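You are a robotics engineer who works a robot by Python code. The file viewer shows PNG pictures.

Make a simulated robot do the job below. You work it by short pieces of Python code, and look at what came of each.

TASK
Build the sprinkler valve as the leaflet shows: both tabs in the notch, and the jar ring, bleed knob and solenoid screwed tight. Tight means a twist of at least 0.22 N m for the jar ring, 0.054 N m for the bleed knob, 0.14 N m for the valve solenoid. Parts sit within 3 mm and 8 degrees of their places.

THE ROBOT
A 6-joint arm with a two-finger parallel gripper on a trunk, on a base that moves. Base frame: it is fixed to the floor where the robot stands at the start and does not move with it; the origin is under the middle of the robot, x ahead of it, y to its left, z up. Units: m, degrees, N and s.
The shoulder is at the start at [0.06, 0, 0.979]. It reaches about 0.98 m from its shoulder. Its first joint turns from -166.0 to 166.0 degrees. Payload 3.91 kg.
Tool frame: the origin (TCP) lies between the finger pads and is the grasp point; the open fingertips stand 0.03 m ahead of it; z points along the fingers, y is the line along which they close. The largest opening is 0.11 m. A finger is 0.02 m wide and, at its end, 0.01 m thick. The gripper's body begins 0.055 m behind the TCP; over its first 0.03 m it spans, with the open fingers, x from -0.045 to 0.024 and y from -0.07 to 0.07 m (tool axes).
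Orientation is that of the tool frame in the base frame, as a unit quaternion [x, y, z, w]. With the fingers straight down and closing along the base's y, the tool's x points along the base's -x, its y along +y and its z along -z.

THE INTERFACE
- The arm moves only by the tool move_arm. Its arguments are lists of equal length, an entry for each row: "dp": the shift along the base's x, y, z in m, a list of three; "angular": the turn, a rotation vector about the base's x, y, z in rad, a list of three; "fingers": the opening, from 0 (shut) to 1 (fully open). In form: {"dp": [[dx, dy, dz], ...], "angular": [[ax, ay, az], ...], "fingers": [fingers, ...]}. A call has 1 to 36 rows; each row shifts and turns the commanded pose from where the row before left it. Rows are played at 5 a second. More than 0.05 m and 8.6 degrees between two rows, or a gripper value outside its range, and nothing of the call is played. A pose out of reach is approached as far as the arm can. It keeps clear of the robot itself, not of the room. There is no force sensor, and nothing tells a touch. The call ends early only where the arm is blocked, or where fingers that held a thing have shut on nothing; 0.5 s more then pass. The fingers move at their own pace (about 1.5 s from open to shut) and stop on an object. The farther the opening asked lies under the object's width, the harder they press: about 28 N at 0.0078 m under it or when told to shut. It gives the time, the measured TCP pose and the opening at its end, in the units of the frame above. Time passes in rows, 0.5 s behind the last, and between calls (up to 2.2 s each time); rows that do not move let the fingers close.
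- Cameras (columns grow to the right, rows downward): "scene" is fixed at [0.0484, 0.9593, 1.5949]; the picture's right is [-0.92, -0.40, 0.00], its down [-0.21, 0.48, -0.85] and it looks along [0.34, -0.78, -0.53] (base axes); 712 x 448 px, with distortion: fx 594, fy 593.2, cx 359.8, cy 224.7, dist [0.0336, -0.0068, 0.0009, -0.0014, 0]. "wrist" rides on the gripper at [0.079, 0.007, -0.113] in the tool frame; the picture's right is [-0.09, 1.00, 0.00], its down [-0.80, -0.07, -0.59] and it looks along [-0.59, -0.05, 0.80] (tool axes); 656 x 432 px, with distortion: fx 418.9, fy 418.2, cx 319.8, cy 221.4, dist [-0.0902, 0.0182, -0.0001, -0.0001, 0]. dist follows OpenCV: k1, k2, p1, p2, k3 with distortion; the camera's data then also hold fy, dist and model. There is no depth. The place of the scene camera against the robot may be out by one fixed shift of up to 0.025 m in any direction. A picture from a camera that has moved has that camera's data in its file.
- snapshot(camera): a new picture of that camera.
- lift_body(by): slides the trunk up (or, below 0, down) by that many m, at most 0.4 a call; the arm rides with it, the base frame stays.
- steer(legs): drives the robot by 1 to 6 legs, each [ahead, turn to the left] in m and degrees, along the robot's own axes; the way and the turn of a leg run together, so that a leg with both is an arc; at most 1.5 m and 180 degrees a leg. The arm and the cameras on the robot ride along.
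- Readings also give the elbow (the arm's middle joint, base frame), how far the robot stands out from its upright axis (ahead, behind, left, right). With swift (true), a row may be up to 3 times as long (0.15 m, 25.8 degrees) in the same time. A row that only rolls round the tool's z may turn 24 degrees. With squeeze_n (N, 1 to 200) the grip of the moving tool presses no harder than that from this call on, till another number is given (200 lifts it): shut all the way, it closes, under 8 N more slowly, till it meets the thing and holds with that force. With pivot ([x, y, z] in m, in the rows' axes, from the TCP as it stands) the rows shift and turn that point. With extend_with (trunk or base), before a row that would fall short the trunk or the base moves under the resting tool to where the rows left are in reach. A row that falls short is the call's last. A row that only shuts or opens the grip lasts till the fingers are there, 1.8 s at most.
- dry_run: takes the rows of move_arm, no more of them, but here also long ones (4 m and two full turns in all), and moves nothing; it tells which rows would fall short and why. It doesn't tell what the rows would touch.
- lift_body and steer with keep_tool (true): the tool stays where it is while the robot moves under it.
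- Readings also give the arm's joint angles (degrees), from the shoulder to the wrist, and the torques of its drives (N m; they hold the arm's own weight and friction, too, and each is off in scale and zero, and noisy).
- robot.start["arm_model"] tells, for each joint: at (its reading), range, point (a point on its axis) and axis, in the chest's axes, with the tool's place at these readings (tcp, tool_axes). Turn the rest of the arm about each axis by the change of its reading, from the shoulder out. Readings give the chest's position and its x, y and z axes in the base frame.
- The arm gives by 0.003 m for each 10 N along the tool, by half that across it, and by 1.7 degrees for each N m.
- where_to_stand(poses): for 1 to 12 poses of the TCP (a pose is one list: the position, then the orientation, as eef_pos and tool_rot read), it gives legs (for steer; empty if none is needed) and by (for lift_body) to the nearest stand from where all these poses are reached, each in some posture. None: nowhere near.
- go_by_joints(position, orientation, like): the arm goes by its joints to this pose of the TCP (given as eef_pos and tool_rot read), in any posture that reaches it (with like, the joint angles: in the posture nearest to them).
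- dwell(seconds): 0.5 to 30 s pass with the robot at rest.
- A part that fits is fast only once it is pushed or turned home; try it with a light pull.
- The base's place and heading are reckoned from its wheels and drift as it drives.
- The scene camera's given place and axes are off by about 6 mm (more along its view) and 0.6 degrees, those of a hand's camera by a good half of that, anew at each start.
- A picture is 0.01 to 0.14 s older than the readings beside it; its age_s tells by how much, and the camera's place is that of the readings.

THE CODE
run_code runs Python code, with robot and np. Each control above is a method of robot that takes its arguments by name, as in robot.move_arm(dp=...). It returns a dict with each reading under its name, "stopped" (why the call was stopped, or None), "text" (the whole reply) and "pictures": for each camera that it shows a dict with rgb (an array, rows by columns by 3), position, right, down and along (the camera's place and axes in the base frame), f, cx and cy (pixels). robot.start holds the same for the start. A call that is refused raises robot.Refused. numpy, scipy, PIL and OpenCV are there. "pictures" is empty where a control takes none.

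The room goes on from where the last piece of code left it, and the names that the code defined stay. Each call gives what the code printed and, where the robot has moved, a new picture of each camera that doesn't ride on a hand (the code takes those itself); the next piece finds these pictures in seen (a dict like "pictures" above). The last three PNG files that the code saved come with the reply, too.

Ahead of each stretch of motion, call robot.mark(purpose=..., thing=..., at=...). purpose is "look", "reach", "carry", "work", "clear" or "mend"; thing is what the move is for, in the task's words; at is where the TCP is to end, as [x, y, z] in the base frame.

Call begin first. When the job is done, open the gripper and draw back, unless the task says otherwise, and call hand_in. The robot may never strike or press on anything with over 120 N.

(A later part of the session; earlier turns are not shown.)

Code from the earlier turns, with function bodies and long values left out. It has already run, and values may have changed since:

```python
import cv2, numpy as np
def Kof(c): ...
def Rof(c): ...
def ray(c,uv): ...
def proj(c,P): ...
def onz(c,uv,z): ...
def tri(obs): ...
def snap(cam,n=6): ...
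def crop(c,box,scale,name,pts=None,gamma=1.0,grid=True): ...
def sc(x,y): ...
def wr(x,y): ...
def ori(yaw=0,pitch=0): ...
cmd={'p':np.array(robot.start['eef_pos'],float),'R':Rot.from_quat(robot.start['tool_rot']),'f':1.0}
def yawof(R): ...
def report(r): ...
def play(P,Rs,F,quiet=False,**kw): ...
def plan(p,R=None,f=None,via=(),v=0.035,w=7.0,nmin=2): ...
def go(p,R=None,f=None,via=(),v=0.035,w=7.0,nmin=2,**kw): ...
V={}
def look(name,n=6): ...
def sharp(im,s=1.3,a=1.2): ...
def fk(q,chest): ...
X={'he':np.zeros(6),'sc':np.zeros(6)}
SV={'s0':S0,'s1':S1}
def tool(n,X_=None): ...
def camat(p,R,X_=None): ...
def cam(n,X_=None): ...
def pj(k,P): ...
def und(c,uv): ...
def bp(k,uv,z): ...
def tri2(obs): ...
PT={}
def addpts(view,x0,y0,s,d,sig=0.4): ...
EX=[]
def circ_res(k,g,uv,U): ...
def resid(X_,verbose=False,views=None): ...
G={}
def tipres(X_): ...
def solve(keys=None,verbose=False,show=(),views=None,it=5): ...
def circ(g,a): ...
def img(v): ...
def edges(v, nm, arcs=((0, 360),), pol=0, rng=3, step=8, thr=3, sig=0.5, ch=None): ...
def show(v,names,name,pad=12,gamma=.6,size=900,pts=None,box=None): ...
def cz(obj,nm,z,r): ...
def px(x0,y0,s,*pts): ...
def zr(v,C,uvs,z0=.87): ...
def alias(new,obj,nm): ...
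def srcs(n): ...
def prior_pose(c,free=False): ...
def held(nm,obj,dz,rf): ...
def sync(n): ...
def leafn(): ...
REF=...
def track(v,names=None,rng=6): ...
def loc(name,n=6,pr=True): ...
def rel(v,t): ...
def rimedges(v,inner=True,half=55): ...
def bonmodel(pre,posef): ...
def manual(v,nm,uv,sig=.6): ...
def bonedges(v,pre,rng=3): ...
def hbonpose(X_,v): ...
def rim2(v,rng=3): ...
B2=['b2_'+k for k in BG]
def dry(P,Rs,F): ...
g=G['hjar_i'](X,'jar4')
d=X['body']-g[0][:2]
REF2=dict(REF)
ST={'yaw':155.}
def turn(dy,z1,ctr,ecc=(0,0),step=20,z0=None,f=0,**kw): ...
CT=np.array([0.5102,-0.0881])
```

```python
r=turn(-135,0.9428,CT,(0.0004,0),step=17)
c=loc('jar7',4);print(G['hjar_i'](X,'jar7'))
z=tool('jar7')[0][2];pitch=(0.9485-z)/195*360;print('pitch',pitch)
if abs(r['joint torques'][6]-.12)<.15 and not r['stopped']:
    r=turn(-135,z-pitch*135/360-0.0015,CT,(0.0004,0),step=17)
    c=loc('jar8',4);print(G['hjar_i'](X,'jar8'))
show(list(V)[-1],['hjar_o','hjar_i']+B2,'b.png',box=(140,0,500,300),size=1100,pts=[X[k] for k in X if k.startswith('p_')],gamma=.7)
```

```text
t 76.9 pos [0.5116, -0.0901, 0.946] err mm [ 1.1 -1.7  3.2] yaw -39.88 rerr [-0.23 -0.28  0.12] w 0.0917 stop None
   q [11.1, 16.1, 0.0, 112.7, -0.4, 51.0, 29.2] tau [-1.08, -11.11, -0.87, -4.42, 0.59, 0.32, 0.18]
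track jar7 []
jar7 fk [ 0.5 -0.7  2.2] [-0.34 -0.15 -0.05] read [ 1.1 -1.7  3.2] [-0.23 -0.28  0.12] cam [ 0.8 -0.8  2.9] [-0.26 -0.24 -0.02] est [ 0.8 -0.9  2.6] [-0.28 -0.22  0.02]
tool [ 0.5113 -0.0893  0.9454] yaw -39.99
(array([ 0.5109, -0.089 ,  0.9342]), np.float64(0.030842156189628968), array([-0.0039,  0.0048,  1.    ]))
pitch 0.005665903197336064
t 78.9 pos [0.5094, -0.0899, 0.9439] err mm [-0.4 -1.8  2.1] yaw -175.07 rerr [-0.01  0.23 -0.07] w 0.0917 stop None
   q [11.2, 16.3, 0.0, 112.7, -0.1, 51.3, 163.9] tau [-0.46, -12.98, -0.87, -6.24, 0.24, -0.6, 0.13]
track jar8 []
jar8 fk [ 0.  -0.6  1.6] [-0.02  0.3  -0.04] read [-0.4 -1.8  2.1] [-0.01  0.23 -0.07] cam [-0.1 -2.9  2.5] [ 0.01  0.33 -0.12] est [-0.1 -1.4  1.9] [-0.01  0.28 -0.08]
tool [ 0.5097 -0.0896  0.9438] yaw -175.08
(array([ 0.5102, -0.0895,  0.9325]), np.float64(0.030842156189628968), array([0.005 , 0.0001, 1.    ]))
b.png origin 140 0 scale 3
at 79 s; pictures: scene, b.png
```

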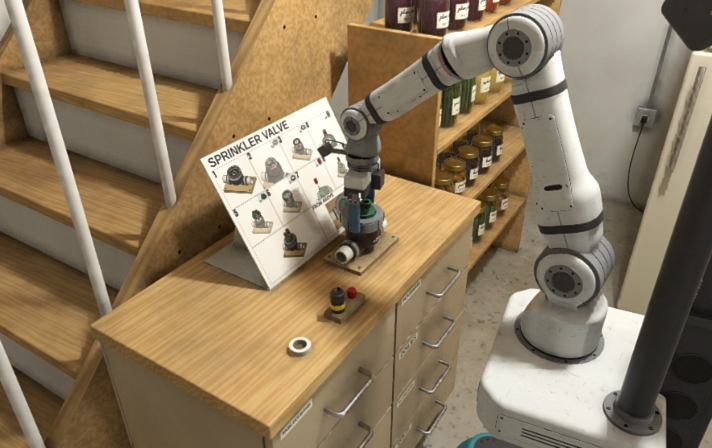

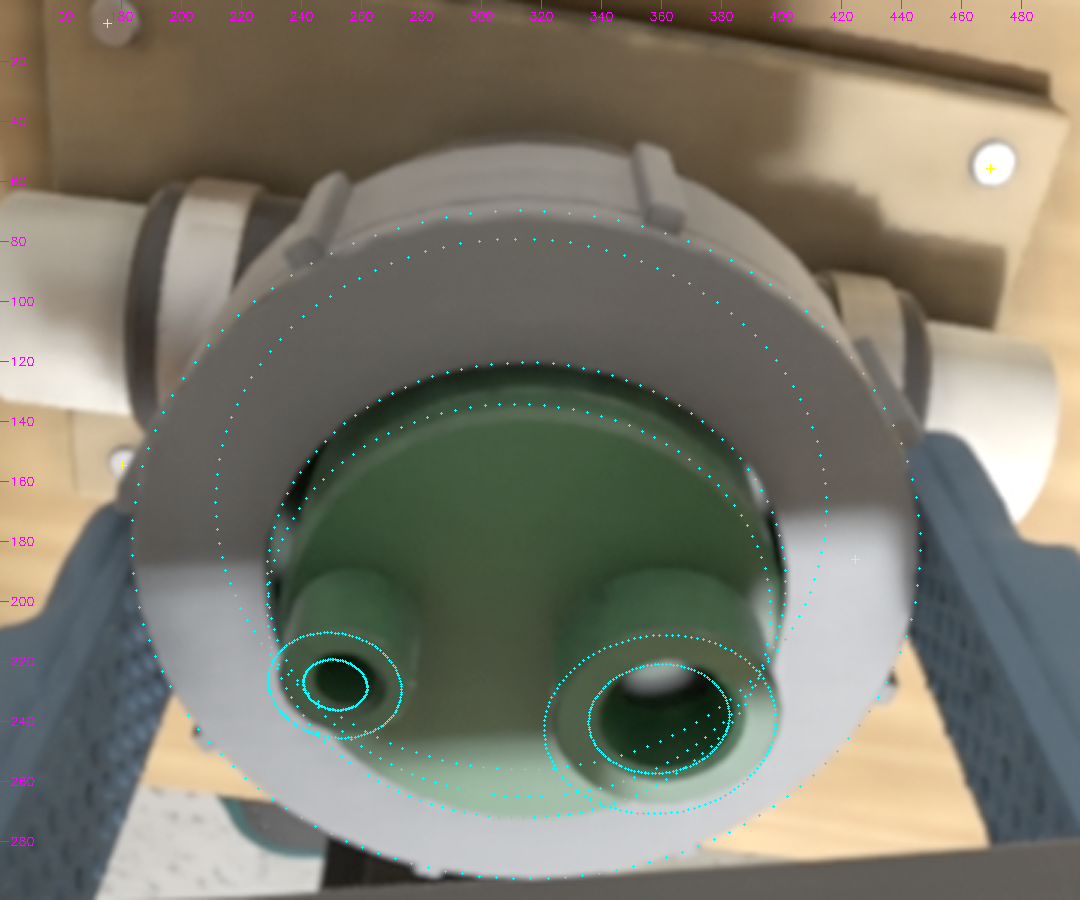

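```python
def regrip(dy,z,ctr,fo,sq,fmid=None):
    play([cmd['p']],[cmd['R']],[fo],quiet=True)
    n=int(np.ceil(abs(dy)/23));y0=ST['yaw'];p0=cmd['p'].copy();p1=np.r_[ctr,z]
    P=[p0+(p1-p0)*min(1,i/3) for i in range(1,n+1)];Rs=[ori(y0+dy*i/n) for i in range(1,n+1)]
    r=play(P,Rs,[fo]*n);ST['yaw']=y0+dy
    return r
k=cam('jar4');g=G['hjar_i'](X,'jar4');a=np.array([155.])
for t in (0,.003,.004,.005):print(t,pj(k,circ((g[0]-[0,0,t],g[1]),a)))
r=regrip(315,0.9440,CT,1.0,10)
c=loc('jar9',4)
r=play([cmd['p']],[cmd['R']],[0],squeeze_n=10)
r=turn(-157.5,0.9440-0.0021-0.0005,CT,step=20)
c=loc('jar10',4)
if abs(r['joint torques'][6]-.12)<.15 and not r['stopped']:
    r=turn(-157.5,0.9440-0.0042-0.0005,CT,step=20)
    c=loc('jar11',4)
show('jar9',['hjar_o','hjar_i'],'a.png',box=(140,0,500,300),size=1100,gamma=.7)
show(list(V)[-1],['hjar_o','hjar_i']+B2,'b.png',box=(140,0,500,300),size=1100,pts=[X[k] for k in X if k.startswith('p_')],gamma=.7)
```

```text
0 [[322.2973 264.799 ]]
0.003 [[322.2846 259.8204]]
0.004 [[322.2804 258.1912]]
0.005 [[322.2762 256.5769]]
t 82.8 pos [0.5108, -0.0881, 0.9437] err mm [ 0.6  0.  -0.3] yaw 140.12 rerr [0.01 0.36 0.12] w 0.11 stop None
   q [11.1, 16.4, 0.0, 112.6, -0.1, 51.3, -151.3] tau [0.29, -15.18, -0.93, -7.58, 0.08, 0.0, 0.15]
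track jar9 [('sB', [0.8, -0.4], 0.99), ('sC', [1.0, -1.2], 0.87)]
chi2 80.9 240
jar9 fk [ 0.3 -1.1 -0.8] [-0.02  0.3   0.26] read [ 0.6  0.  -0.3] [0.01 0.36 0.12] cam [-0.  -2.2  0.4] [-0.03  0.31  0.15] est [ 0.4 -0.6 -0.1] [0.03 0.31 0.23]
tool [ 0.5106 -0.0887  0.9439] yaw 140.23
t 84.6 pos [0.5105, -0.0884, 0.9437] err mm [ 0.3 -0.3 -0.3] yaw 140.12 rerr [0.15 0.07 0.12] w 0.0922 stop None
   q [11.2, 16.3, 0.0, 112.7, 0.1, 51.1, -151.5] tau [-0.13, -14.75, -0.95, -7.82, -0.03, 0.09, 0.15]
t 86.6 pos [0.5107, -0.0885, 0.9426] err mm [ 0.5 -0.4  1.2] yaw -17.83 rerr [-0.02 -0.11 -0.33] w 0.0922 stop None
   q [11.1, 16.3, 0.0, 113.1, 0.0, 50.5, 6.6] tau [-0.8, -14.04, -0.9, -6.21, 0.55, 0.23, 0.19]
track jar10 []
jar10 fk [-0.5 -0.9 -0.1] [-0.02 -0.11 -0.2 ] read [ 0.5 -0.4  1.2] [-0.02 -0.11 -0.33] cam [-0.3 -1.5  0.8] [ 0.01 -0.15 -0.21] est [-0.2 -0.9  0.5] [-0.01 -0.12 -0.25]
tool [ 0.51   -0.089   0.9419] yaw -17.75
t 88.6 pos [0.5099, -0.0887, 0.9403] err mm [-0.3 -0.6  1. ] yaw -175.30 rerr [ 0.   0.  -0.3] w 0.0922 stop None
   q [11.2, 16.5, 0.0, 113.0, 0.0, 50.5, 164.1] tau [1.15, -14.17, -0.89, -5.4, -0.15, 0.46, 0.19]
track jar11 []
jar11 fk [ 0.1 -1.4  1. ] [-0.   -0.01 -0.3 ] read [-0.3 -0.6  1. ] [ 0.   0.  -0.3] cam [ 1.  -2.2  1.4] [-0.1  -0.   -0.36] est [ 0.2 -1.4  1.1] [-0.03 -0.   -0.32]
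tool [ 0.5104 -0.0895  0.9404] yaw -175.32
a.png origin 140 0 scale 3
b.png origin 140 0 scale 3
at 89 s; pictures: scene, a.png, b.png
```

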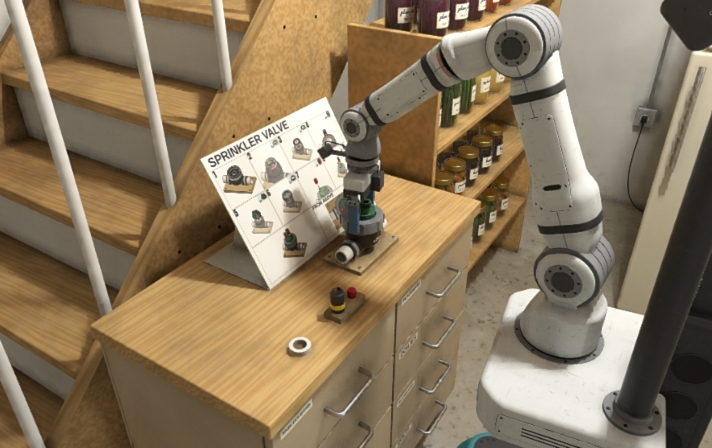

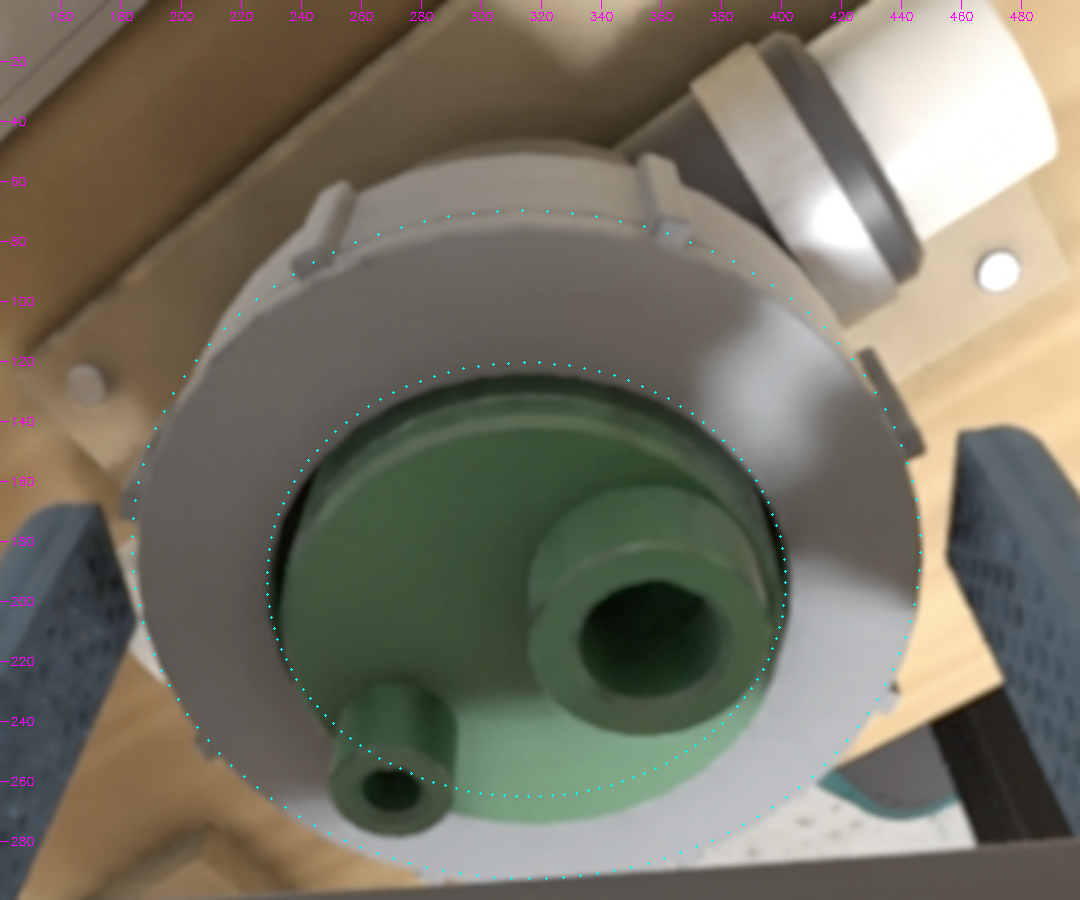

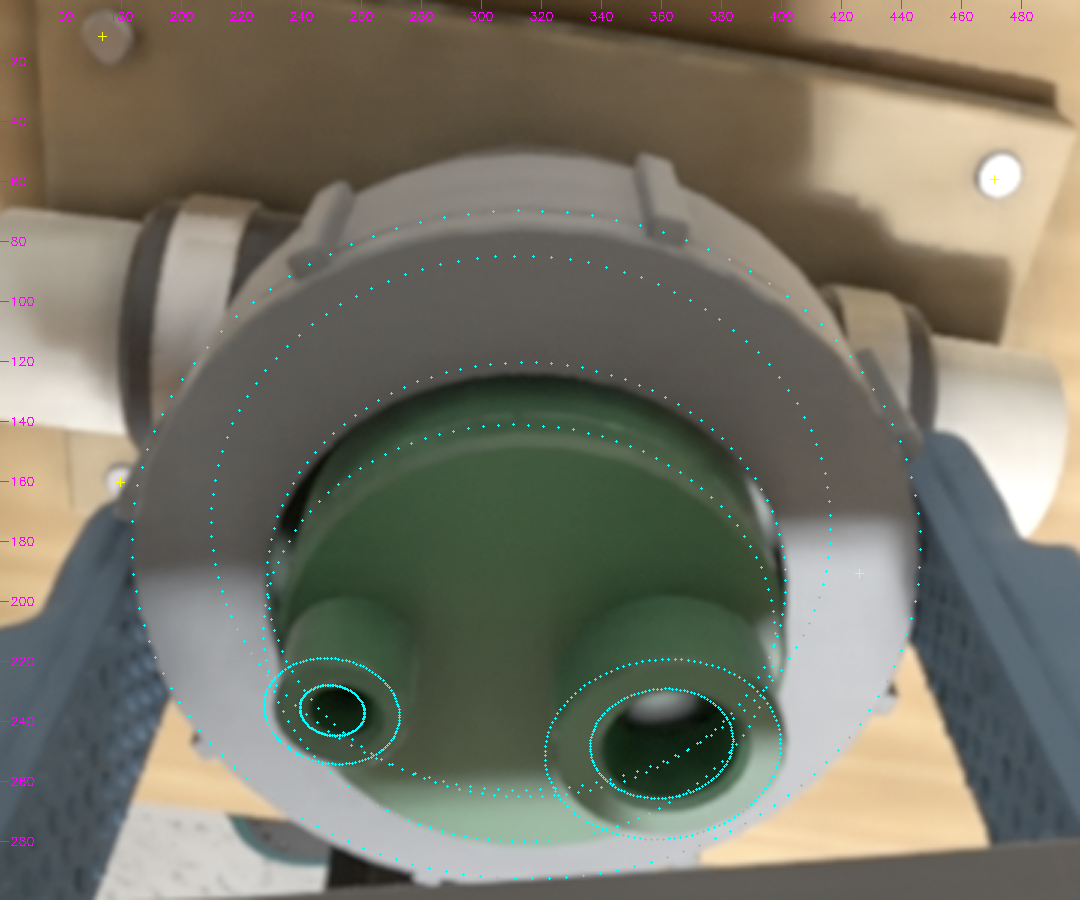

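```python
addpts('jar8',140,0,3,dict(sC=(114,22),sB=(994,163)),.4);addpts('jar11',140,0,3,dict(sC=(108,37),sB=(999,175)),.4);addpts('jar9',140,0,3,dict(sC=(86,385),sB=(999,271)),.3)
def jarfit(v):
    y=yawof(tool(v)[1])+180;X['j_'+v]=np.r_[X['body'],tool(v)[0][2]-.0105]
    G['j_i_'+v]=lambda X_,w,v=v:(X_['j_'+v],X_['jar_i'][1]);G['j_o_'+v]=lambda X_,w,v=v:(X_['j_'+v]-[0,0,.0002],X_['jar_o'][1])
    n=edges(v,'j_i_'+v,((y-80,y+80),),pol=1,rng=5,step=6,thr=2),edges(v,'b2_pi',pol=1,rng=2.5,step=30,thr=1),edges(v,'b2_si',((y+60,y+300),),pol=1,rng=2.5,step=15,thr=1)
    solve(['v_'+v,'j_'+v],views=[v],verbose=True,show='all');print(n,tool(v)[0])
for v in ('jar5','jar6','jar8','jar9','jar11'): jarfit(v)
show('jar9',['j_i_jar9','j_o_jar9']+B2,'a.png',box=(140,0,500,300),size=1100,gamma=.7)
show('jar10',B2,'b.png',box=(0,0,656,300),size=2000,pts=[X[k] for k in X if k.startswith('p_')],gamma=.7)
```

```text
edge jar5 j_i_jar5 27 mean 0.00 sd 0.21
  edge jar5 b2_pi 12 mean -0.04 sd 0.21
  edge jar5 b2_si 16 mean 0.14 sd 0.35
v_jar5 [-0.05  0.69  0.32 -0.02  0.03  0.03] +- [0.12 0.08 0.18 0.05 0.05 0.05]
j_jar5 [510.64 -88.79 937.97] +- [0.17 0.12 0.42]
chi2 99.4 307
(27, 12, 16) [ 0.5098 -0.0884  0.9488]
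  edge jar6 j_i_jar6 27 mean -0.00 sd 0.15
  edge jar6 b2_pi 12 mean 0.15 sd 0.28
  edge jar6 b2_si 16 mean -0.18 sd 0.81
v_jar6 [ 0.26  0.49  1.09  0.02  0.03 -0.01] +- [0.05 0.12 0.16 0.06 0.05 0.05]
j_jar6 [510.38 -88.77 937.1 ] +- [0.07 0.18 0.41]
chi2 138.3 307
(27, 12, 16) [ 0.5102 -0.088   0.9481]
  pt sB jar8 [-44.5313 131.5433]
  edge jar8 j_i_jar8 27 mean 0.11 sd 0.91
  edge jar8 b2_pi 5 mean 0.18 sd 0.58
  edge jar8 b2_si 7 mean -0.90 sd 1.61
v_jar8 [-0.17  0.61  0.43  0.19  0.03 -0.1 ] +- [0.17 0.08 0.24 0.08 0.07 0.1 ]
j_jar8 [510.54 -88.72 934.04] +- [0.23 0.1  0.48]
chi2 120833.3 291
(27, 5, 7) [ 0.5095 -0.089   0.9442]
  pt sC jar9 [0.8593 0.0079]
  edge jar9 j_i_jar9 27 mean 0.00 sd 0.13
  edge jar9 b2_pi 12 mean 0.06 sd 0.21
  edge jar9 b2_si 17 mean 0.38 sd 0.42
v_jar9 [0.45 0.6  0.62 0.01 0.   0.06] +- [0.11 0.11 0.18 0.05 0.05 0.05]
j_jar9 [510.67 -88.89 934.47] +- [0.15 0.16 0.42]
chi2 138.1 308
(27, 12, 17) [ 0.511  -0.0886  0.9442]
  pt sB jar11 [-44.8483 132.3646]
  edge jar11 j_i_jar11 27 mean 0.19 sd 1.12
  edge jar11 b2_pi 7 mean 0.09 sd 0.22
  edge jar11 b2_si 12 mean 0.12 sd 0.29
v_jar11 [ 0.16  0.83  0.18  0.07  0.12 -0.09] +- [0.16 0.06 0.19 0.07 0.08 0.08]
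j_jar11 [510.53 -88.51 930.57] +- [0.24 0.09 0.51]
chi2 122330.0 298
(27, 7, 12) [ 0.5106 -0.0887  0.9406]
a.png origin 140 0 scale 3
b.png origin 0 0 scale 3
at 89 s; pictures: a.png, b.png
```

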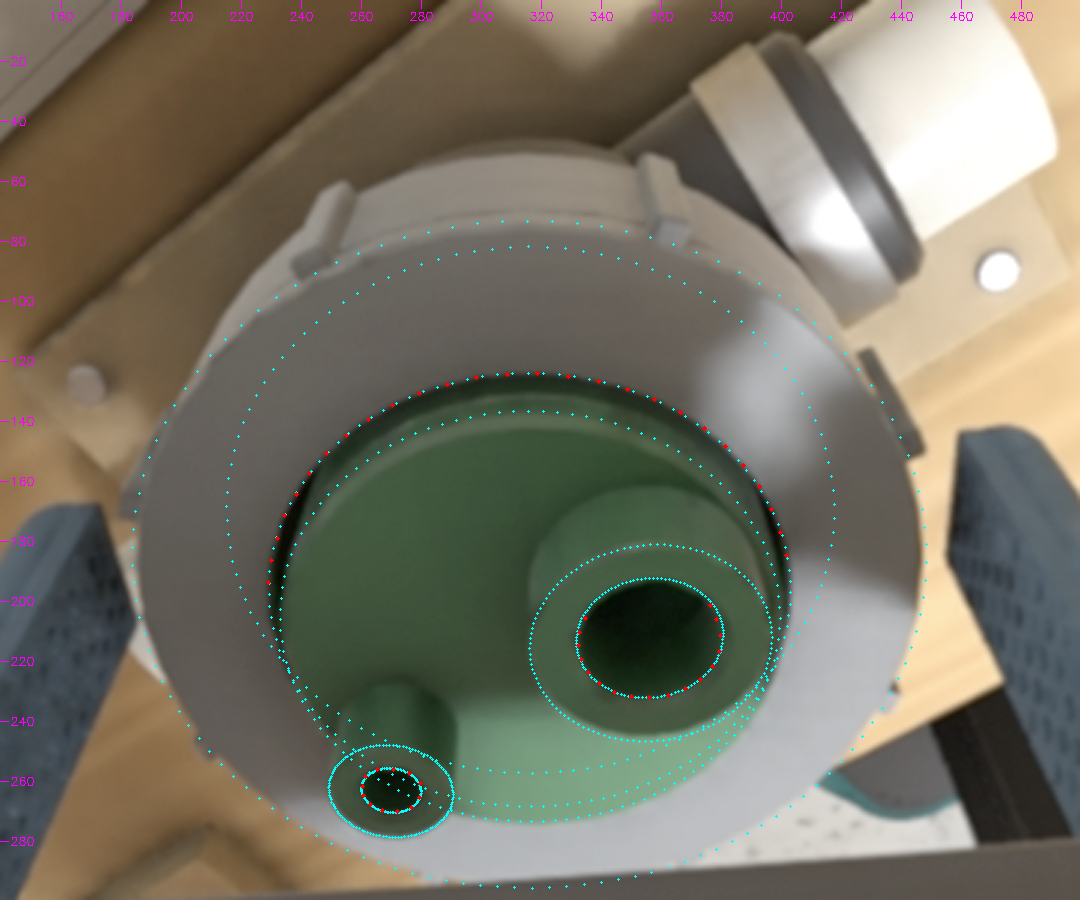

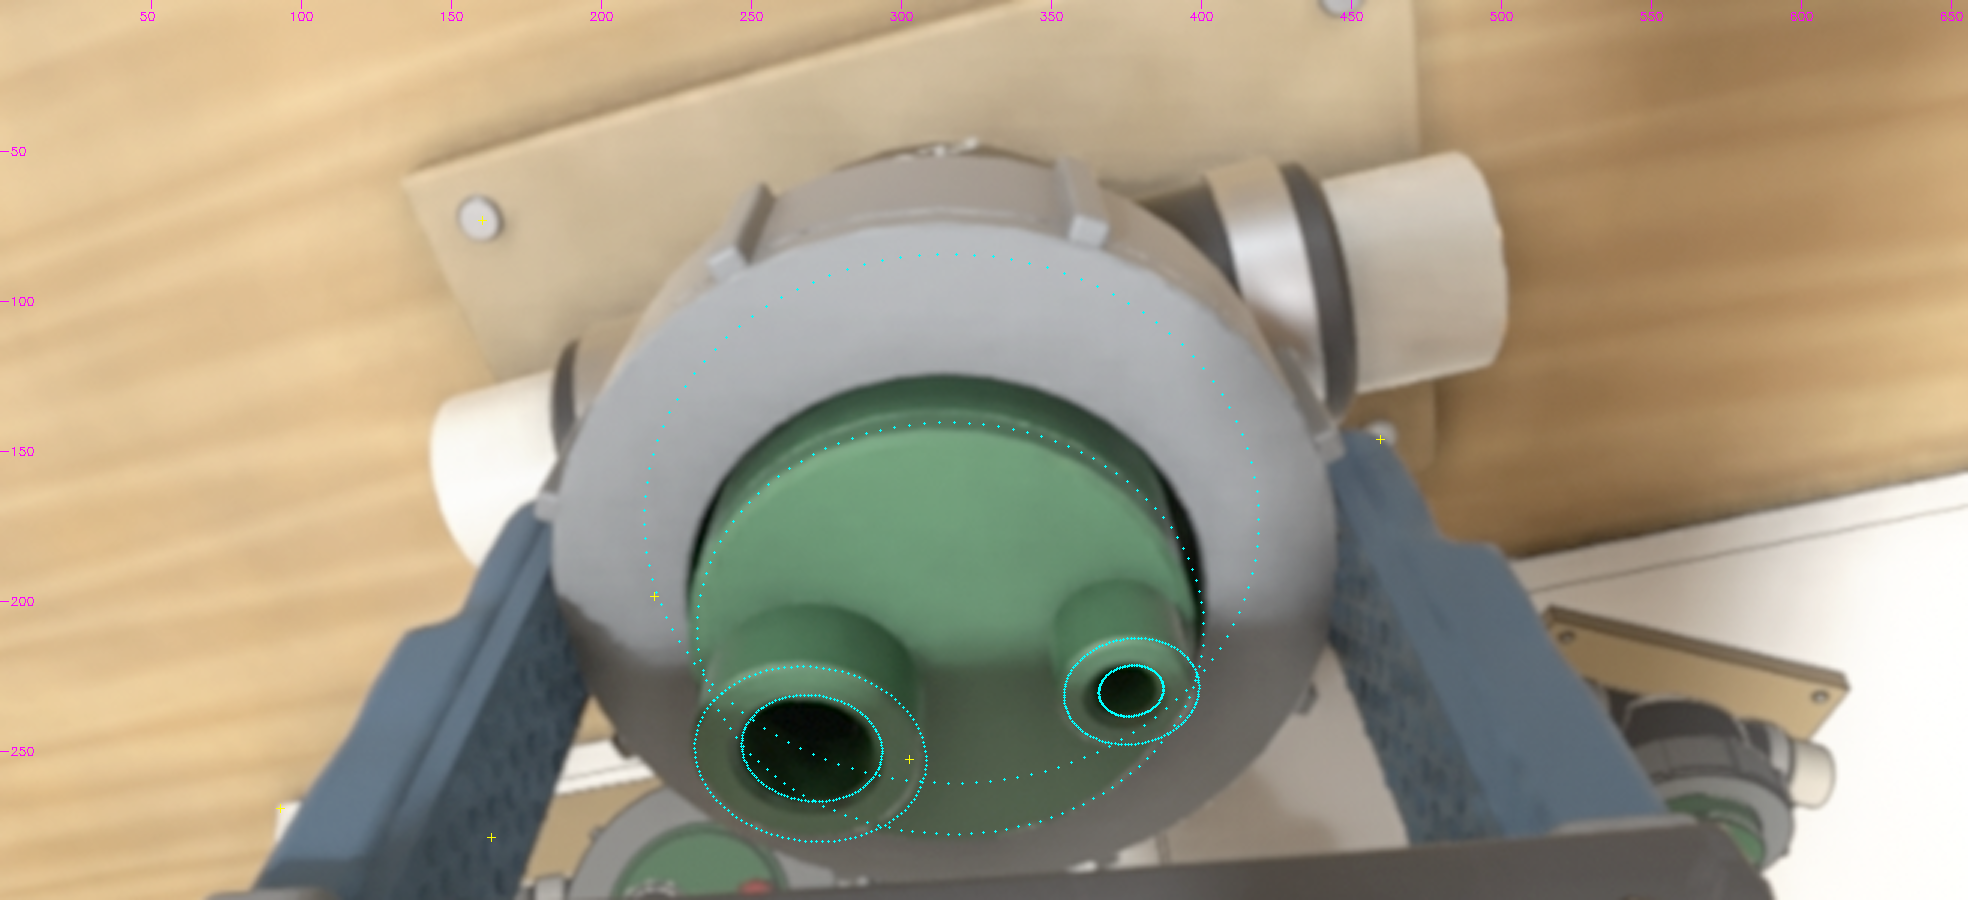

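```python
for v in('jar8','jar11'): PT['sD'][v]=PT['sB'].pop(v)
addpts('jar10',0,0,3,dict(sB=(479,218)))
r=regrip(315,0.9412,CT,1.0,10)
r=play([cmd['p']],[cmd['R']],[0],squeeze_n=9)
c=look('jar12',3)
for i in (1,2,3):
    r=turn(-105,0.9412-0.00117*i-0.0003,CT,step=21)
    c=look('jar13_%d'%i,3)
    if abs(r['joint torques'][6]-.14)>.15 or r['stopped']: break
v=list(V)[-1];srcs(v)
show('jar12',['hjar_o','hjar_i'],'a.png',box=(140,0,500,300),size=800,gamma=.7)
show(v,['hjar_o','hjar_i']+B2,'b.png',box=(140,0,500,300),size=1100,pts=[X[k] for k in X if k.startswith('p_')],gamma=.7)
```

```text
t 92.7 pos [0.5105, -0.0889, 0.9422] err mm [ 0.3 -0.8  1. ] yaw 140.12 rerr [0.08 0.22 0.12] w 0.1099 stop None
   q [11.1, 16.6, 0.0, 112.7, -0.1, 51.0, -151.2] tau [0.19, -14.84, -0.89, -7.3, 0.15, 0.0, 0.16]
t 94.5 pos [0.5103, -0.0891, 0.9413] err mm [ 0.1 -1.   0.1] yaw 139.76 rerr [-0.11  0.04 -0.24] w 0.0919 stop None
   q [11.2, 16.5, 0.0, 112.9, -0.2, 50.6, -150.9] tau [0.38, -15.36, -0.81, -7.29, 0.0, 0.03, 0.21]
t 95.9 pos [0.5099, -0.0899, 0.9403] err mm [-0.3 -1.8  0.6] yaw 34.80 rerr [ 0.   0.  -0.2] w 0.0919 stop None
   q [11.2, 16.6, 0.0, 113.0, 0.0, 50.4, -45.9] tau [-0.32, -15.01, -0.95, -8.74, 0.43, -0.38, 0.19]
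t 97.4 pos [0.5107, -0.0896, 0.9387] err mm [ 0.5 -1.5  0.1] yaw -70.21 rerr [-0.09  0.07 -0.21] w 0.0919 stop None
   q [11.1, 16.7, 0.0, 113.1, -0.1, 50.2, 59.2] tau [-0.84, -15.57, -0.86, -8.39, 0.31, -0.6, 0.21]
t 98.8 pos [0.5102, -0.0887, 0.9387] err mm [ 0.  -0.6  1.3] yaw -175.30 rerr [ 0.   0.  -0.3] w 0.0919 stop None
   q [11.2, 16.8, 0.0, 113.2, 0.0, 50.1, 164.0] tau [0.31, -15.17, -0.88, -7.76, 0.09, 0.06, 0.08]
jar13_3 fk [-0.2 -1.5 -0.6] [ 0.02  0.09 -0.2 ] read [ 0.  -0.6  1.3] [ 0.   0.  -0.3] cam [ 0.3 -2.6  0.1] [-0.08  0.1  -0.22] est [-0.  -1.5  0.1] [-0.02  0.06 -0.24]
a.png origin 140 0 scale 2
b.png origin 140 0 scale 3
at 99 s; pictures: scene, a.png, b.png
```

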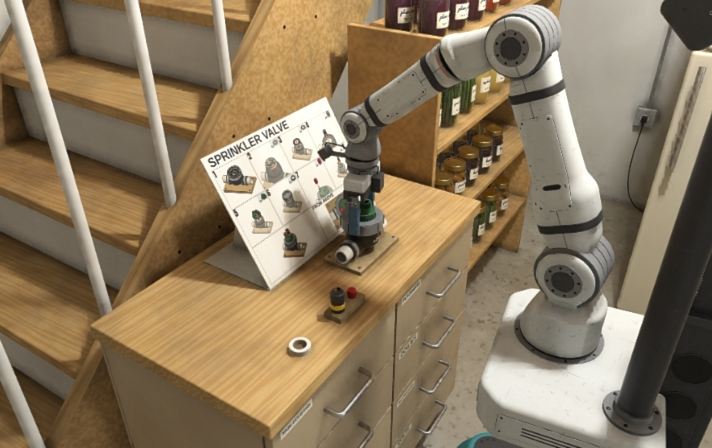

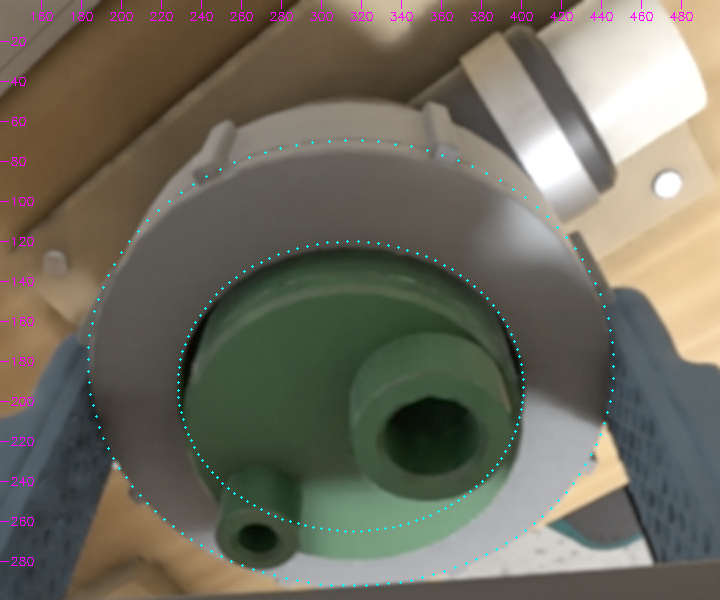

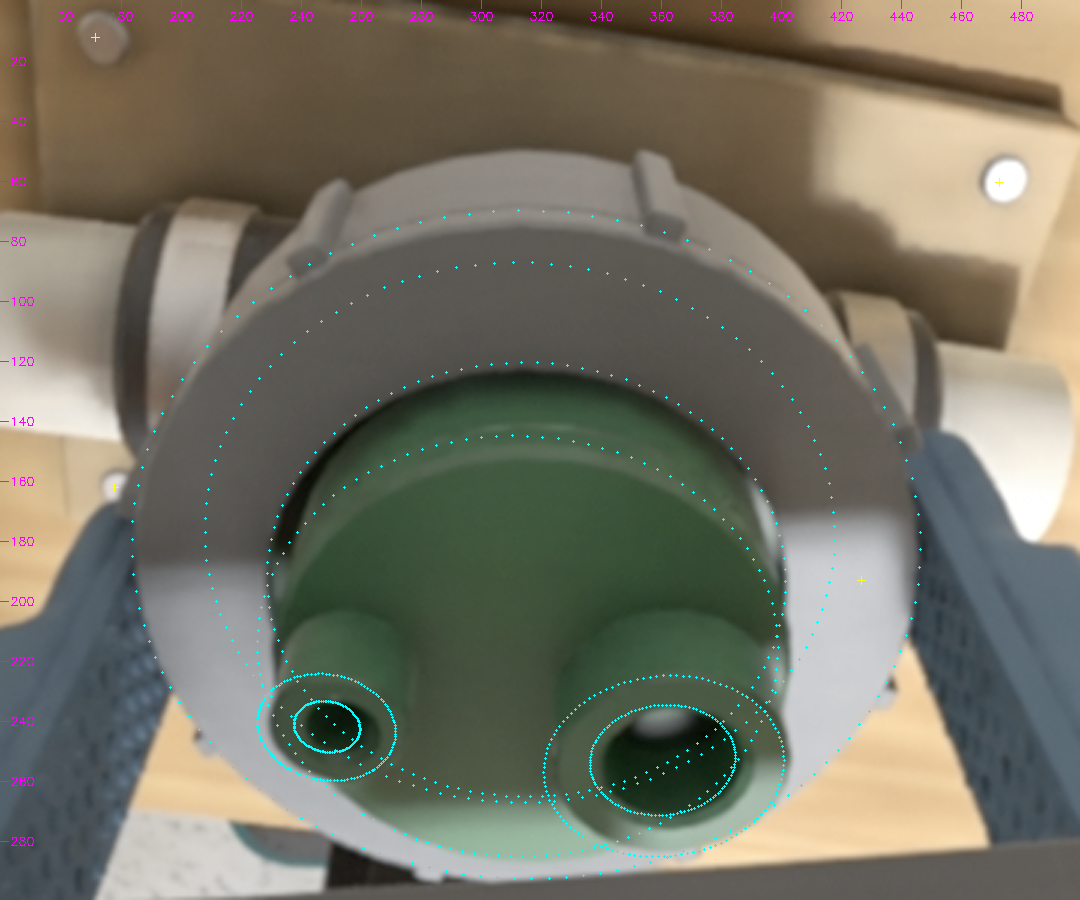

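```python
r=regrip(315,0.9376,CT,1.0,10)
r=play([cmd['p']],[cmd['R']],[0],squeeze_n=8)
c=look('jar14',3)
tot=0
for i,da in enumerate([90,40,30,30,30,30,30,35]):
    tot+=da
    r=turn(-da,0.9376-0.004*tot/360-0.0005,CT,step=20)
    c=look('jar15_%d'%i,3)
    if abs(r['joint torques'][6]-.15)>.13 or r['stopped']: break
v=list(V)[-1];srcs(v)
show('jar14',['hjar_o','hjar_i'],'a.png',box=(140,0,500,300),size=1100,gamma=.7)
show(v,['hjar_o','hjar_i']+B2,'b.png',box=(140,0,500,300),size=1100,pts=[X[k] for k in X if k.startswith('p_')],gamma=.7)
```

```text
t 102.8 pos [0.5092, -0.0892, 0.9377] err mm [-1.  -1.1  0.1] yaw 140.01 rerr [0.04 0.11 0.01] w 0.1099 stop None
   q [11.1, 16.8, 0.0, 113.2, 0.0, 50.1, -151.2] tau [0.74, -15.3, -0.98, -7.11, 0.14, -0.02, 0.16]
t 104.6 pos [0.5092, -0.0895, 0.9373] err mm [-1.  -1.4 -0.3] yaw 140.01 rerr [0.04 0.11 0.01] w 0.0918 stop None
   q [11.1, 16.8, 0.0, 113.3, 0.0, 50.0, -151.2] tau [-0.66, -15.84, -0.89, -7.6, 0.57, 0.32, 0.12]
t 106.1 pos [0.5102, -0.0889, 0.9356] err mm [ 0.  -0.8 -0.5] yaw 49.80 rerr [ 0.21  0.1  -0.2 ] w 0.0918 stop None
   q [11.2, 16.9, 0.0, 113.3, 0.2, 49.8, -61.1] tau [0.38, -14.9, -1.01, -7.52, 0.1, 0.0, 0.12]
t 107.0 pos [0.5101, -0.0889, 0.9353] err mm [-0.1 -0.8 -0.4] yaw 11.48 rerr [ 0.24 -0.09  1.48] w 0.0935 stop None
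   q [11.2, 16.9, 0.0, 113.4, 0.1, 49.6, -22.8] tau [0.86, -15.88, -0.86, -8.59, 0.59, 0.13, 1.14]
jar15_1 fk [ 0.2 -1.4 -0.8] [ 0.05 -0.12  1.53] read [-0.1 -0.8 -0.4] [ 0.24 -0.09  1.48] cam [ 1.2 -1.1 -0.4] [ 0.12 -0.08  1.49] est [ 0.4 -1.1 -0.6] [ 0.14 -0.1   1.5 ]
a.png origin 140 0 scale 3
b.png origin 140 0 scale 3
at 107 s; pictures: scene, a.png, b.png
```

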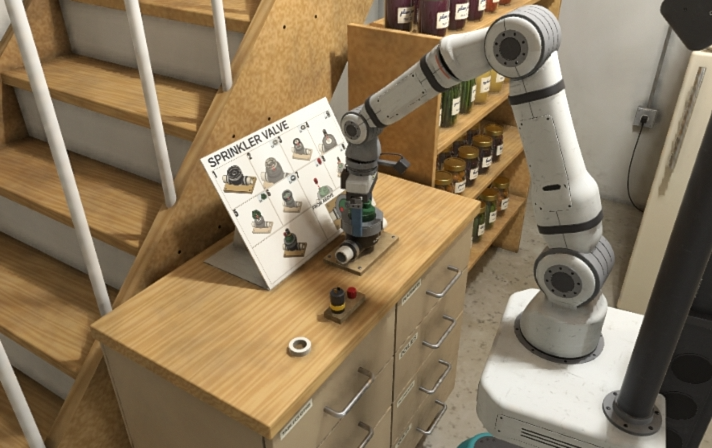

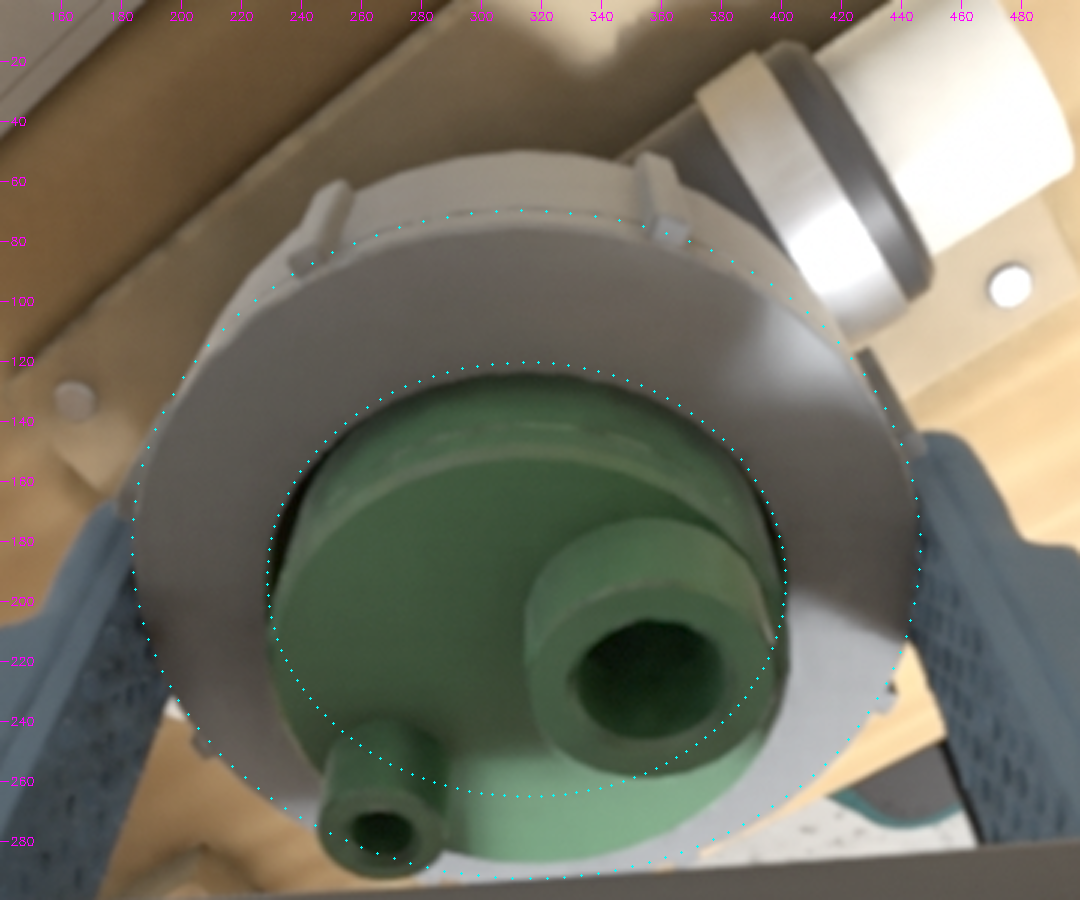

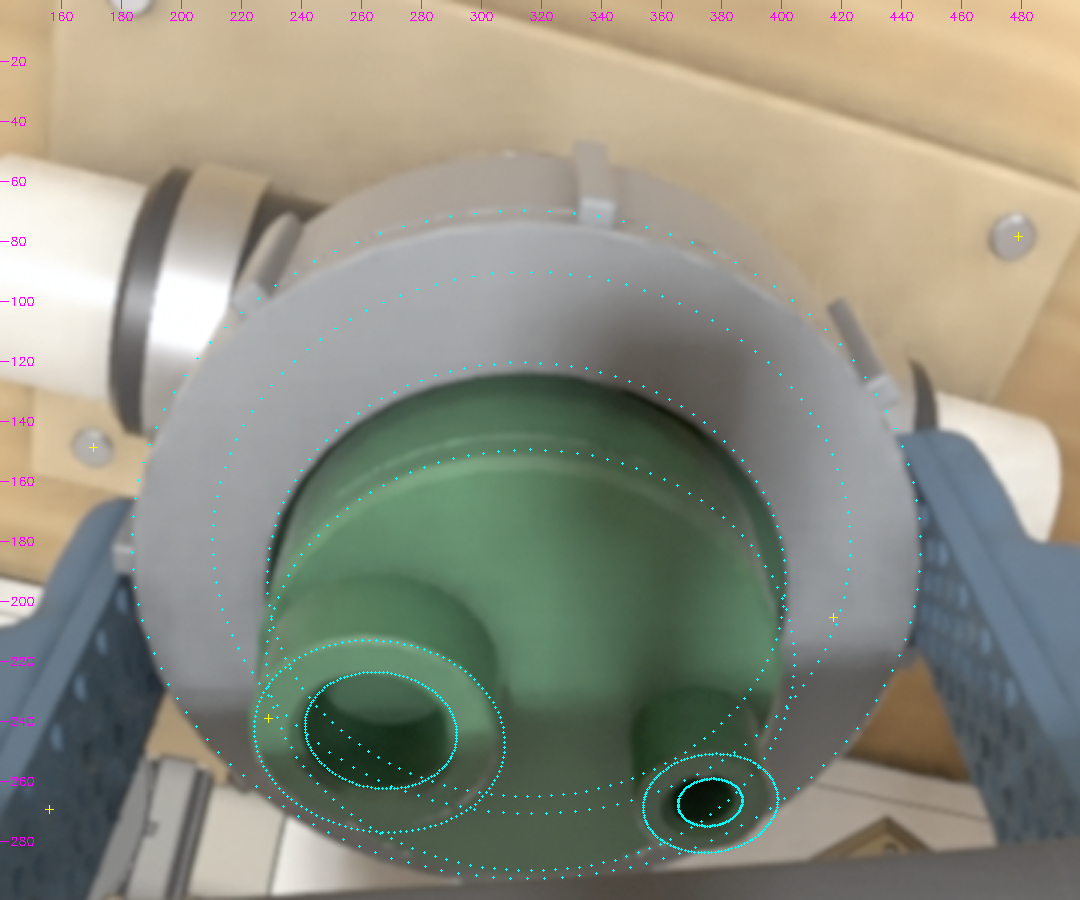

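```python
robot.mark(purpose='clear',thing='jar ring',at=[0.5105,-0.0885,1.0])
play([cmd['p']],[cmd['R']],[1.0],quiet=True)
r=go(cmd['p']+[0,0,0.066],f=1.0,v=0.025)
REF.update(sB=REF2['sB'],sC=REF2['sC'])
c=loc('jar16',8)
v='jar16';X['j_'+v]=np.r_[X['body'],.925]
G['j_i_'+v]=lambda X_,w,v=v:(X_['j_'+v],X_['jar_i'][1]);G['j_o_'+v]=lambda X_,w,v=v:(X_['j_'+v]-[0,0,.0002],X_['jar_o'][1])
print(edges(v,'j_i_'+v,((110,270),),pol=1,rng=3,step=6,thr=2),edges(v,'b2_pi',pol=1,rng=2.5,step=30,thr=1),edges(v,'b2_si',pol=1,rng=2.5,step=15,thr=1))
solve(['v_'+v,'j_'+v],views=[v],verbose=True,show='all')
show(v,['j_i_'+v,'j_o_'+v]+B2,'b.png',size=1100,gamma=.7)
SV['s9']=snap('scene',12);crop(SV['s9'],(318,280,370,328),18,'s.png',gamma=.7);crop(V['w0'],(168,104,262,168),12,'a.png',gamma=.7)
```

```text
t 108.8 pos [0.5103, -0.0884, 1.0017] err mm [ 0.1 -0.3  0. ] yaw 9.98 rerr [ 0.12 -0.1  -0.02] w 0.1096 stop None
   q [11.1, 12.1, 0.0, 108.6, 0.1, 59.2, -21.2] tau [0.71, -13.72, -0.99, -8.09, 0.11, 0.14, 0.09]
track jar16 [('sA', [-1.0, -0.6], 0.94), ('sD', [-0.6, -0.6], 0.97), ('l3', [-0.4, -0.6], 0.98), ('l4', [-0.4, -1.0], 0.98), ('ls', [-0.6, -0.8], 0.94)]
chi2 113.7 270
jar16 fk [-0.6 -0.4 -1.3] [ 0.07 -0.12  0.05] read [ 0.1 -0.3  0. ] [ 0.12 -0.1  -0.02] cam [0.  0.7 0.9] [ 0.12 -0.15 -0.1 ] est [-0.1  0.4  0.1] [ 0.11 -0.14 -0.01]
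tool [ 0.5101 -0.0877  1.0018] yaw 9.99
27 11 24
  edge jar16 j_i_jar16 27 mean -0.00 sd 0.11
  edge jar16 b2_pi 11 mean -0.41 sd 0.44
  edge jar16 b2_si 24 mean -0.04 sd 0.28
v_jar16 [-0.01  0.59  0.5  -0.01 -0.06 -0.01] +- [0.12 0.07 0.19 0.04 0.05 0.04]
j_jar16 [509.93 -88.57 926.88] +- [0.23 0.08 0.83]
chi2 140.4 332
b.png origin 205 14 scale 5
at 109 s; pictures: scene, b.png, s.png, a.png
```

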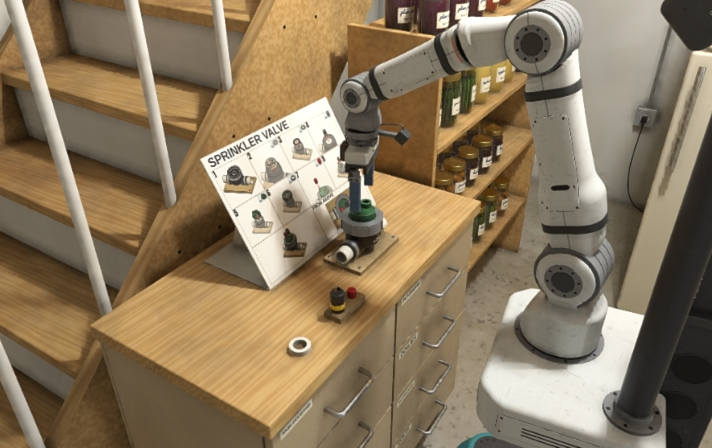

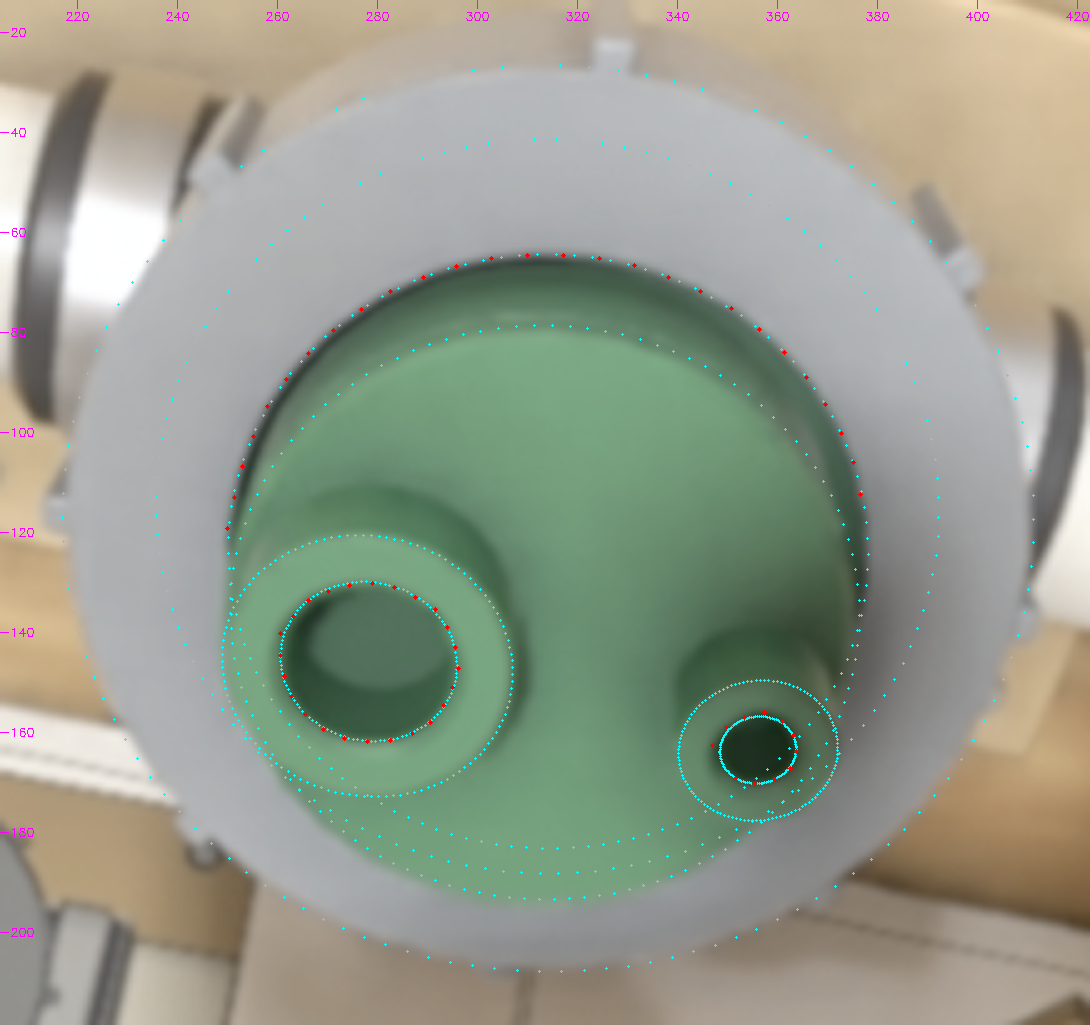

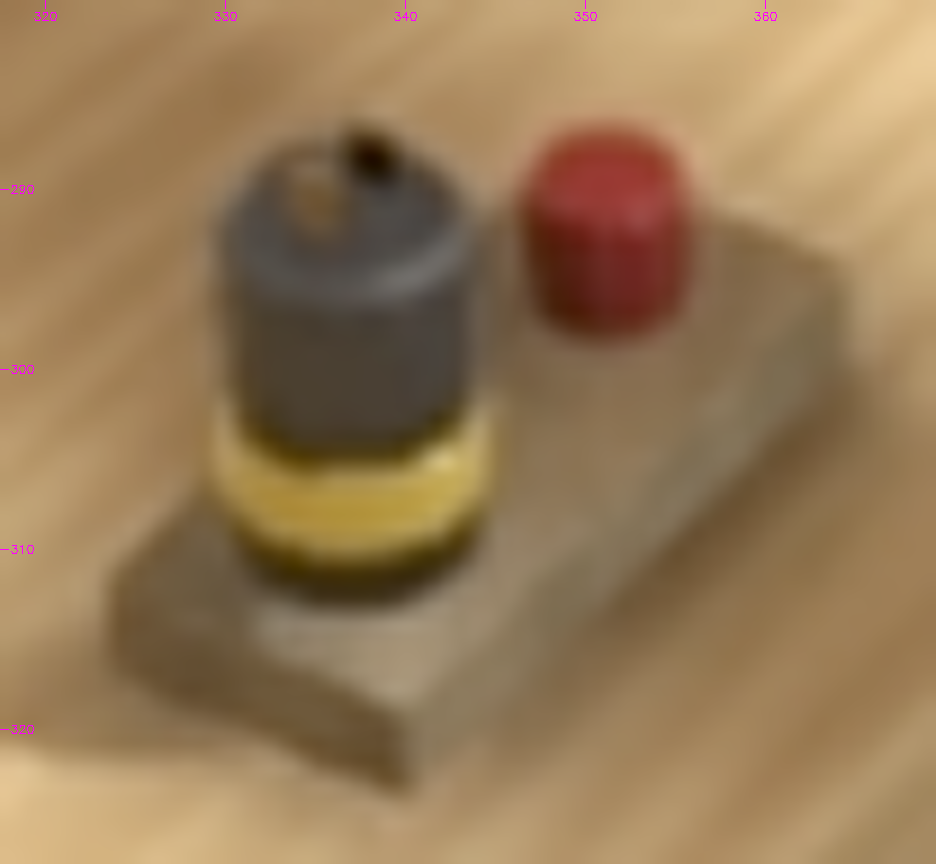

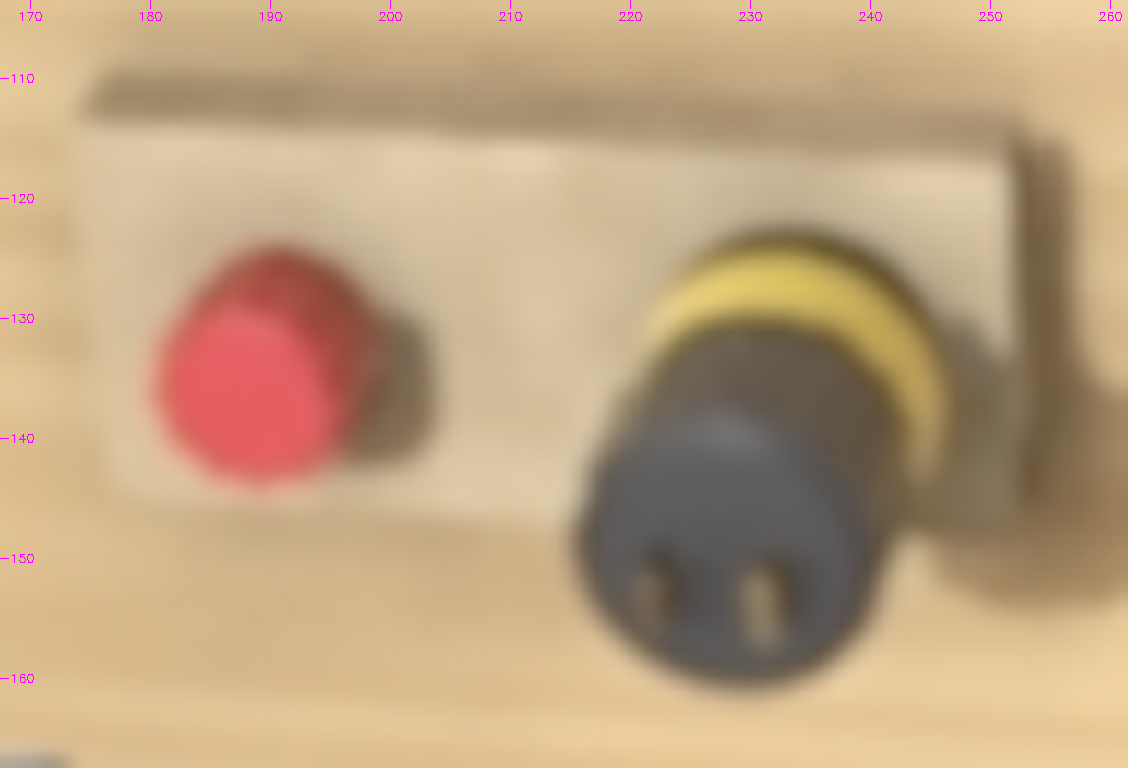

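```python
addpts('s9',318,280,18,dict(ktop=(607,178),stop=(347,222)),.5);addpts('w0',168,104,12,dict(ktop=(251,393),stop=(727,553)),.5);PT['ktop'].pop('s1')
solve(show=('he','body','bon2','a_bon2','tip','bg_x','bg_si','bg_pi','p_ktop','p_stop'),it=2)
X['knob']=X['p_ktop'][:2].copy();X['sol']=X['p_stop'][:2].copy()
cz('knob','knob_t',X['p_ktop'][2],.009);cz('knob','knob_b',.842,.009);cz('sol','sol_t',X['p_stop'][2],.0135);cz('sol','sol_b',.842,.0135)
robot.mark(purpose='reach',thing='bleed knob',at=[float(X['knob'][0]),float(X['knob'][1]),0.876])
r=go(np.r_[X['knob'],0.915]+[-.0003,.0006,0],ori(90),f=0.042/0.11,via=[np.r_[X['knob'],1.005],np.r_[X['knob'],0.96]])
c=look('kn1',8);srcs('kn1')
show('kn1',['knob_t','knob_b','sol_t','sol_b'],'b.png',box=(220,60,420,300),size=1200,gamma=.7)
show('kn1',['knob_t'],'a.png',box=(0,0,656,300),size=1400,pts=[X[k] for k in X if k.startswith('p_')],gamma=.7)
```

```text
he [ 4.84  3.08 -0.85 -0.07 -0.04  0.27] +- [0.22 0.13 0.73 0.03 0.05 0.05]
tip [ 9.35 30.1 ] +- [0.24 0.73]
p_ktop [456.52  87.15 859.89] +- [1.09 1.2  2.32]
body [510.41 -88.69] +- [0.14 0.11]
bg_si [34.11  7.54] +- [0.43 0.02]
bg_pi [34.39  3.36] +- [0.43 0.02]
bg_x [ 15.53 -19.33] +- [0.2  0.23]
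bon2 [510.48 -88.92 917.65] +- [0.15 0.24 0.84]
a_bon2 [-99.04  -0.01  -0.06] +- [0.1  0.11 0.12]
p_stop [464.6  136.26 886.93] +- [1.03 0.92 2.05]
chi2 1564.3 2296
t 112.5 pos [0.4563, 0.0885, 0.9155] err mm [0.1 0.8 0.5] yaw 90.00 rerr [ 0.08 -0.24  0.  ] w 0.0587 stop None
   q [-12.5, 12.4, 0.0, 124.1, 0.0, 43.4, -77.5] tau [0.71, -13.61, -0.88, -6.88, 0.16, 0.1, 0.09]
kn1 fk [-1.2 -0.6 -1.3] [ 0.02 -0.11 -0.  ] read [0.1 0.8 0.5] [ 0.08 -0.24  0.  ] cam [-0.7 -0.7  0.5] [-0.11 -0.   -0.08] est [-0.7 -0.3 -0.4] [-0.   -0.12 -0.03]
b.png origin 220 60 scale 5
a.png origin 0 0 scale 2
at 113 s; pictures: scene, b.png, a.png
```

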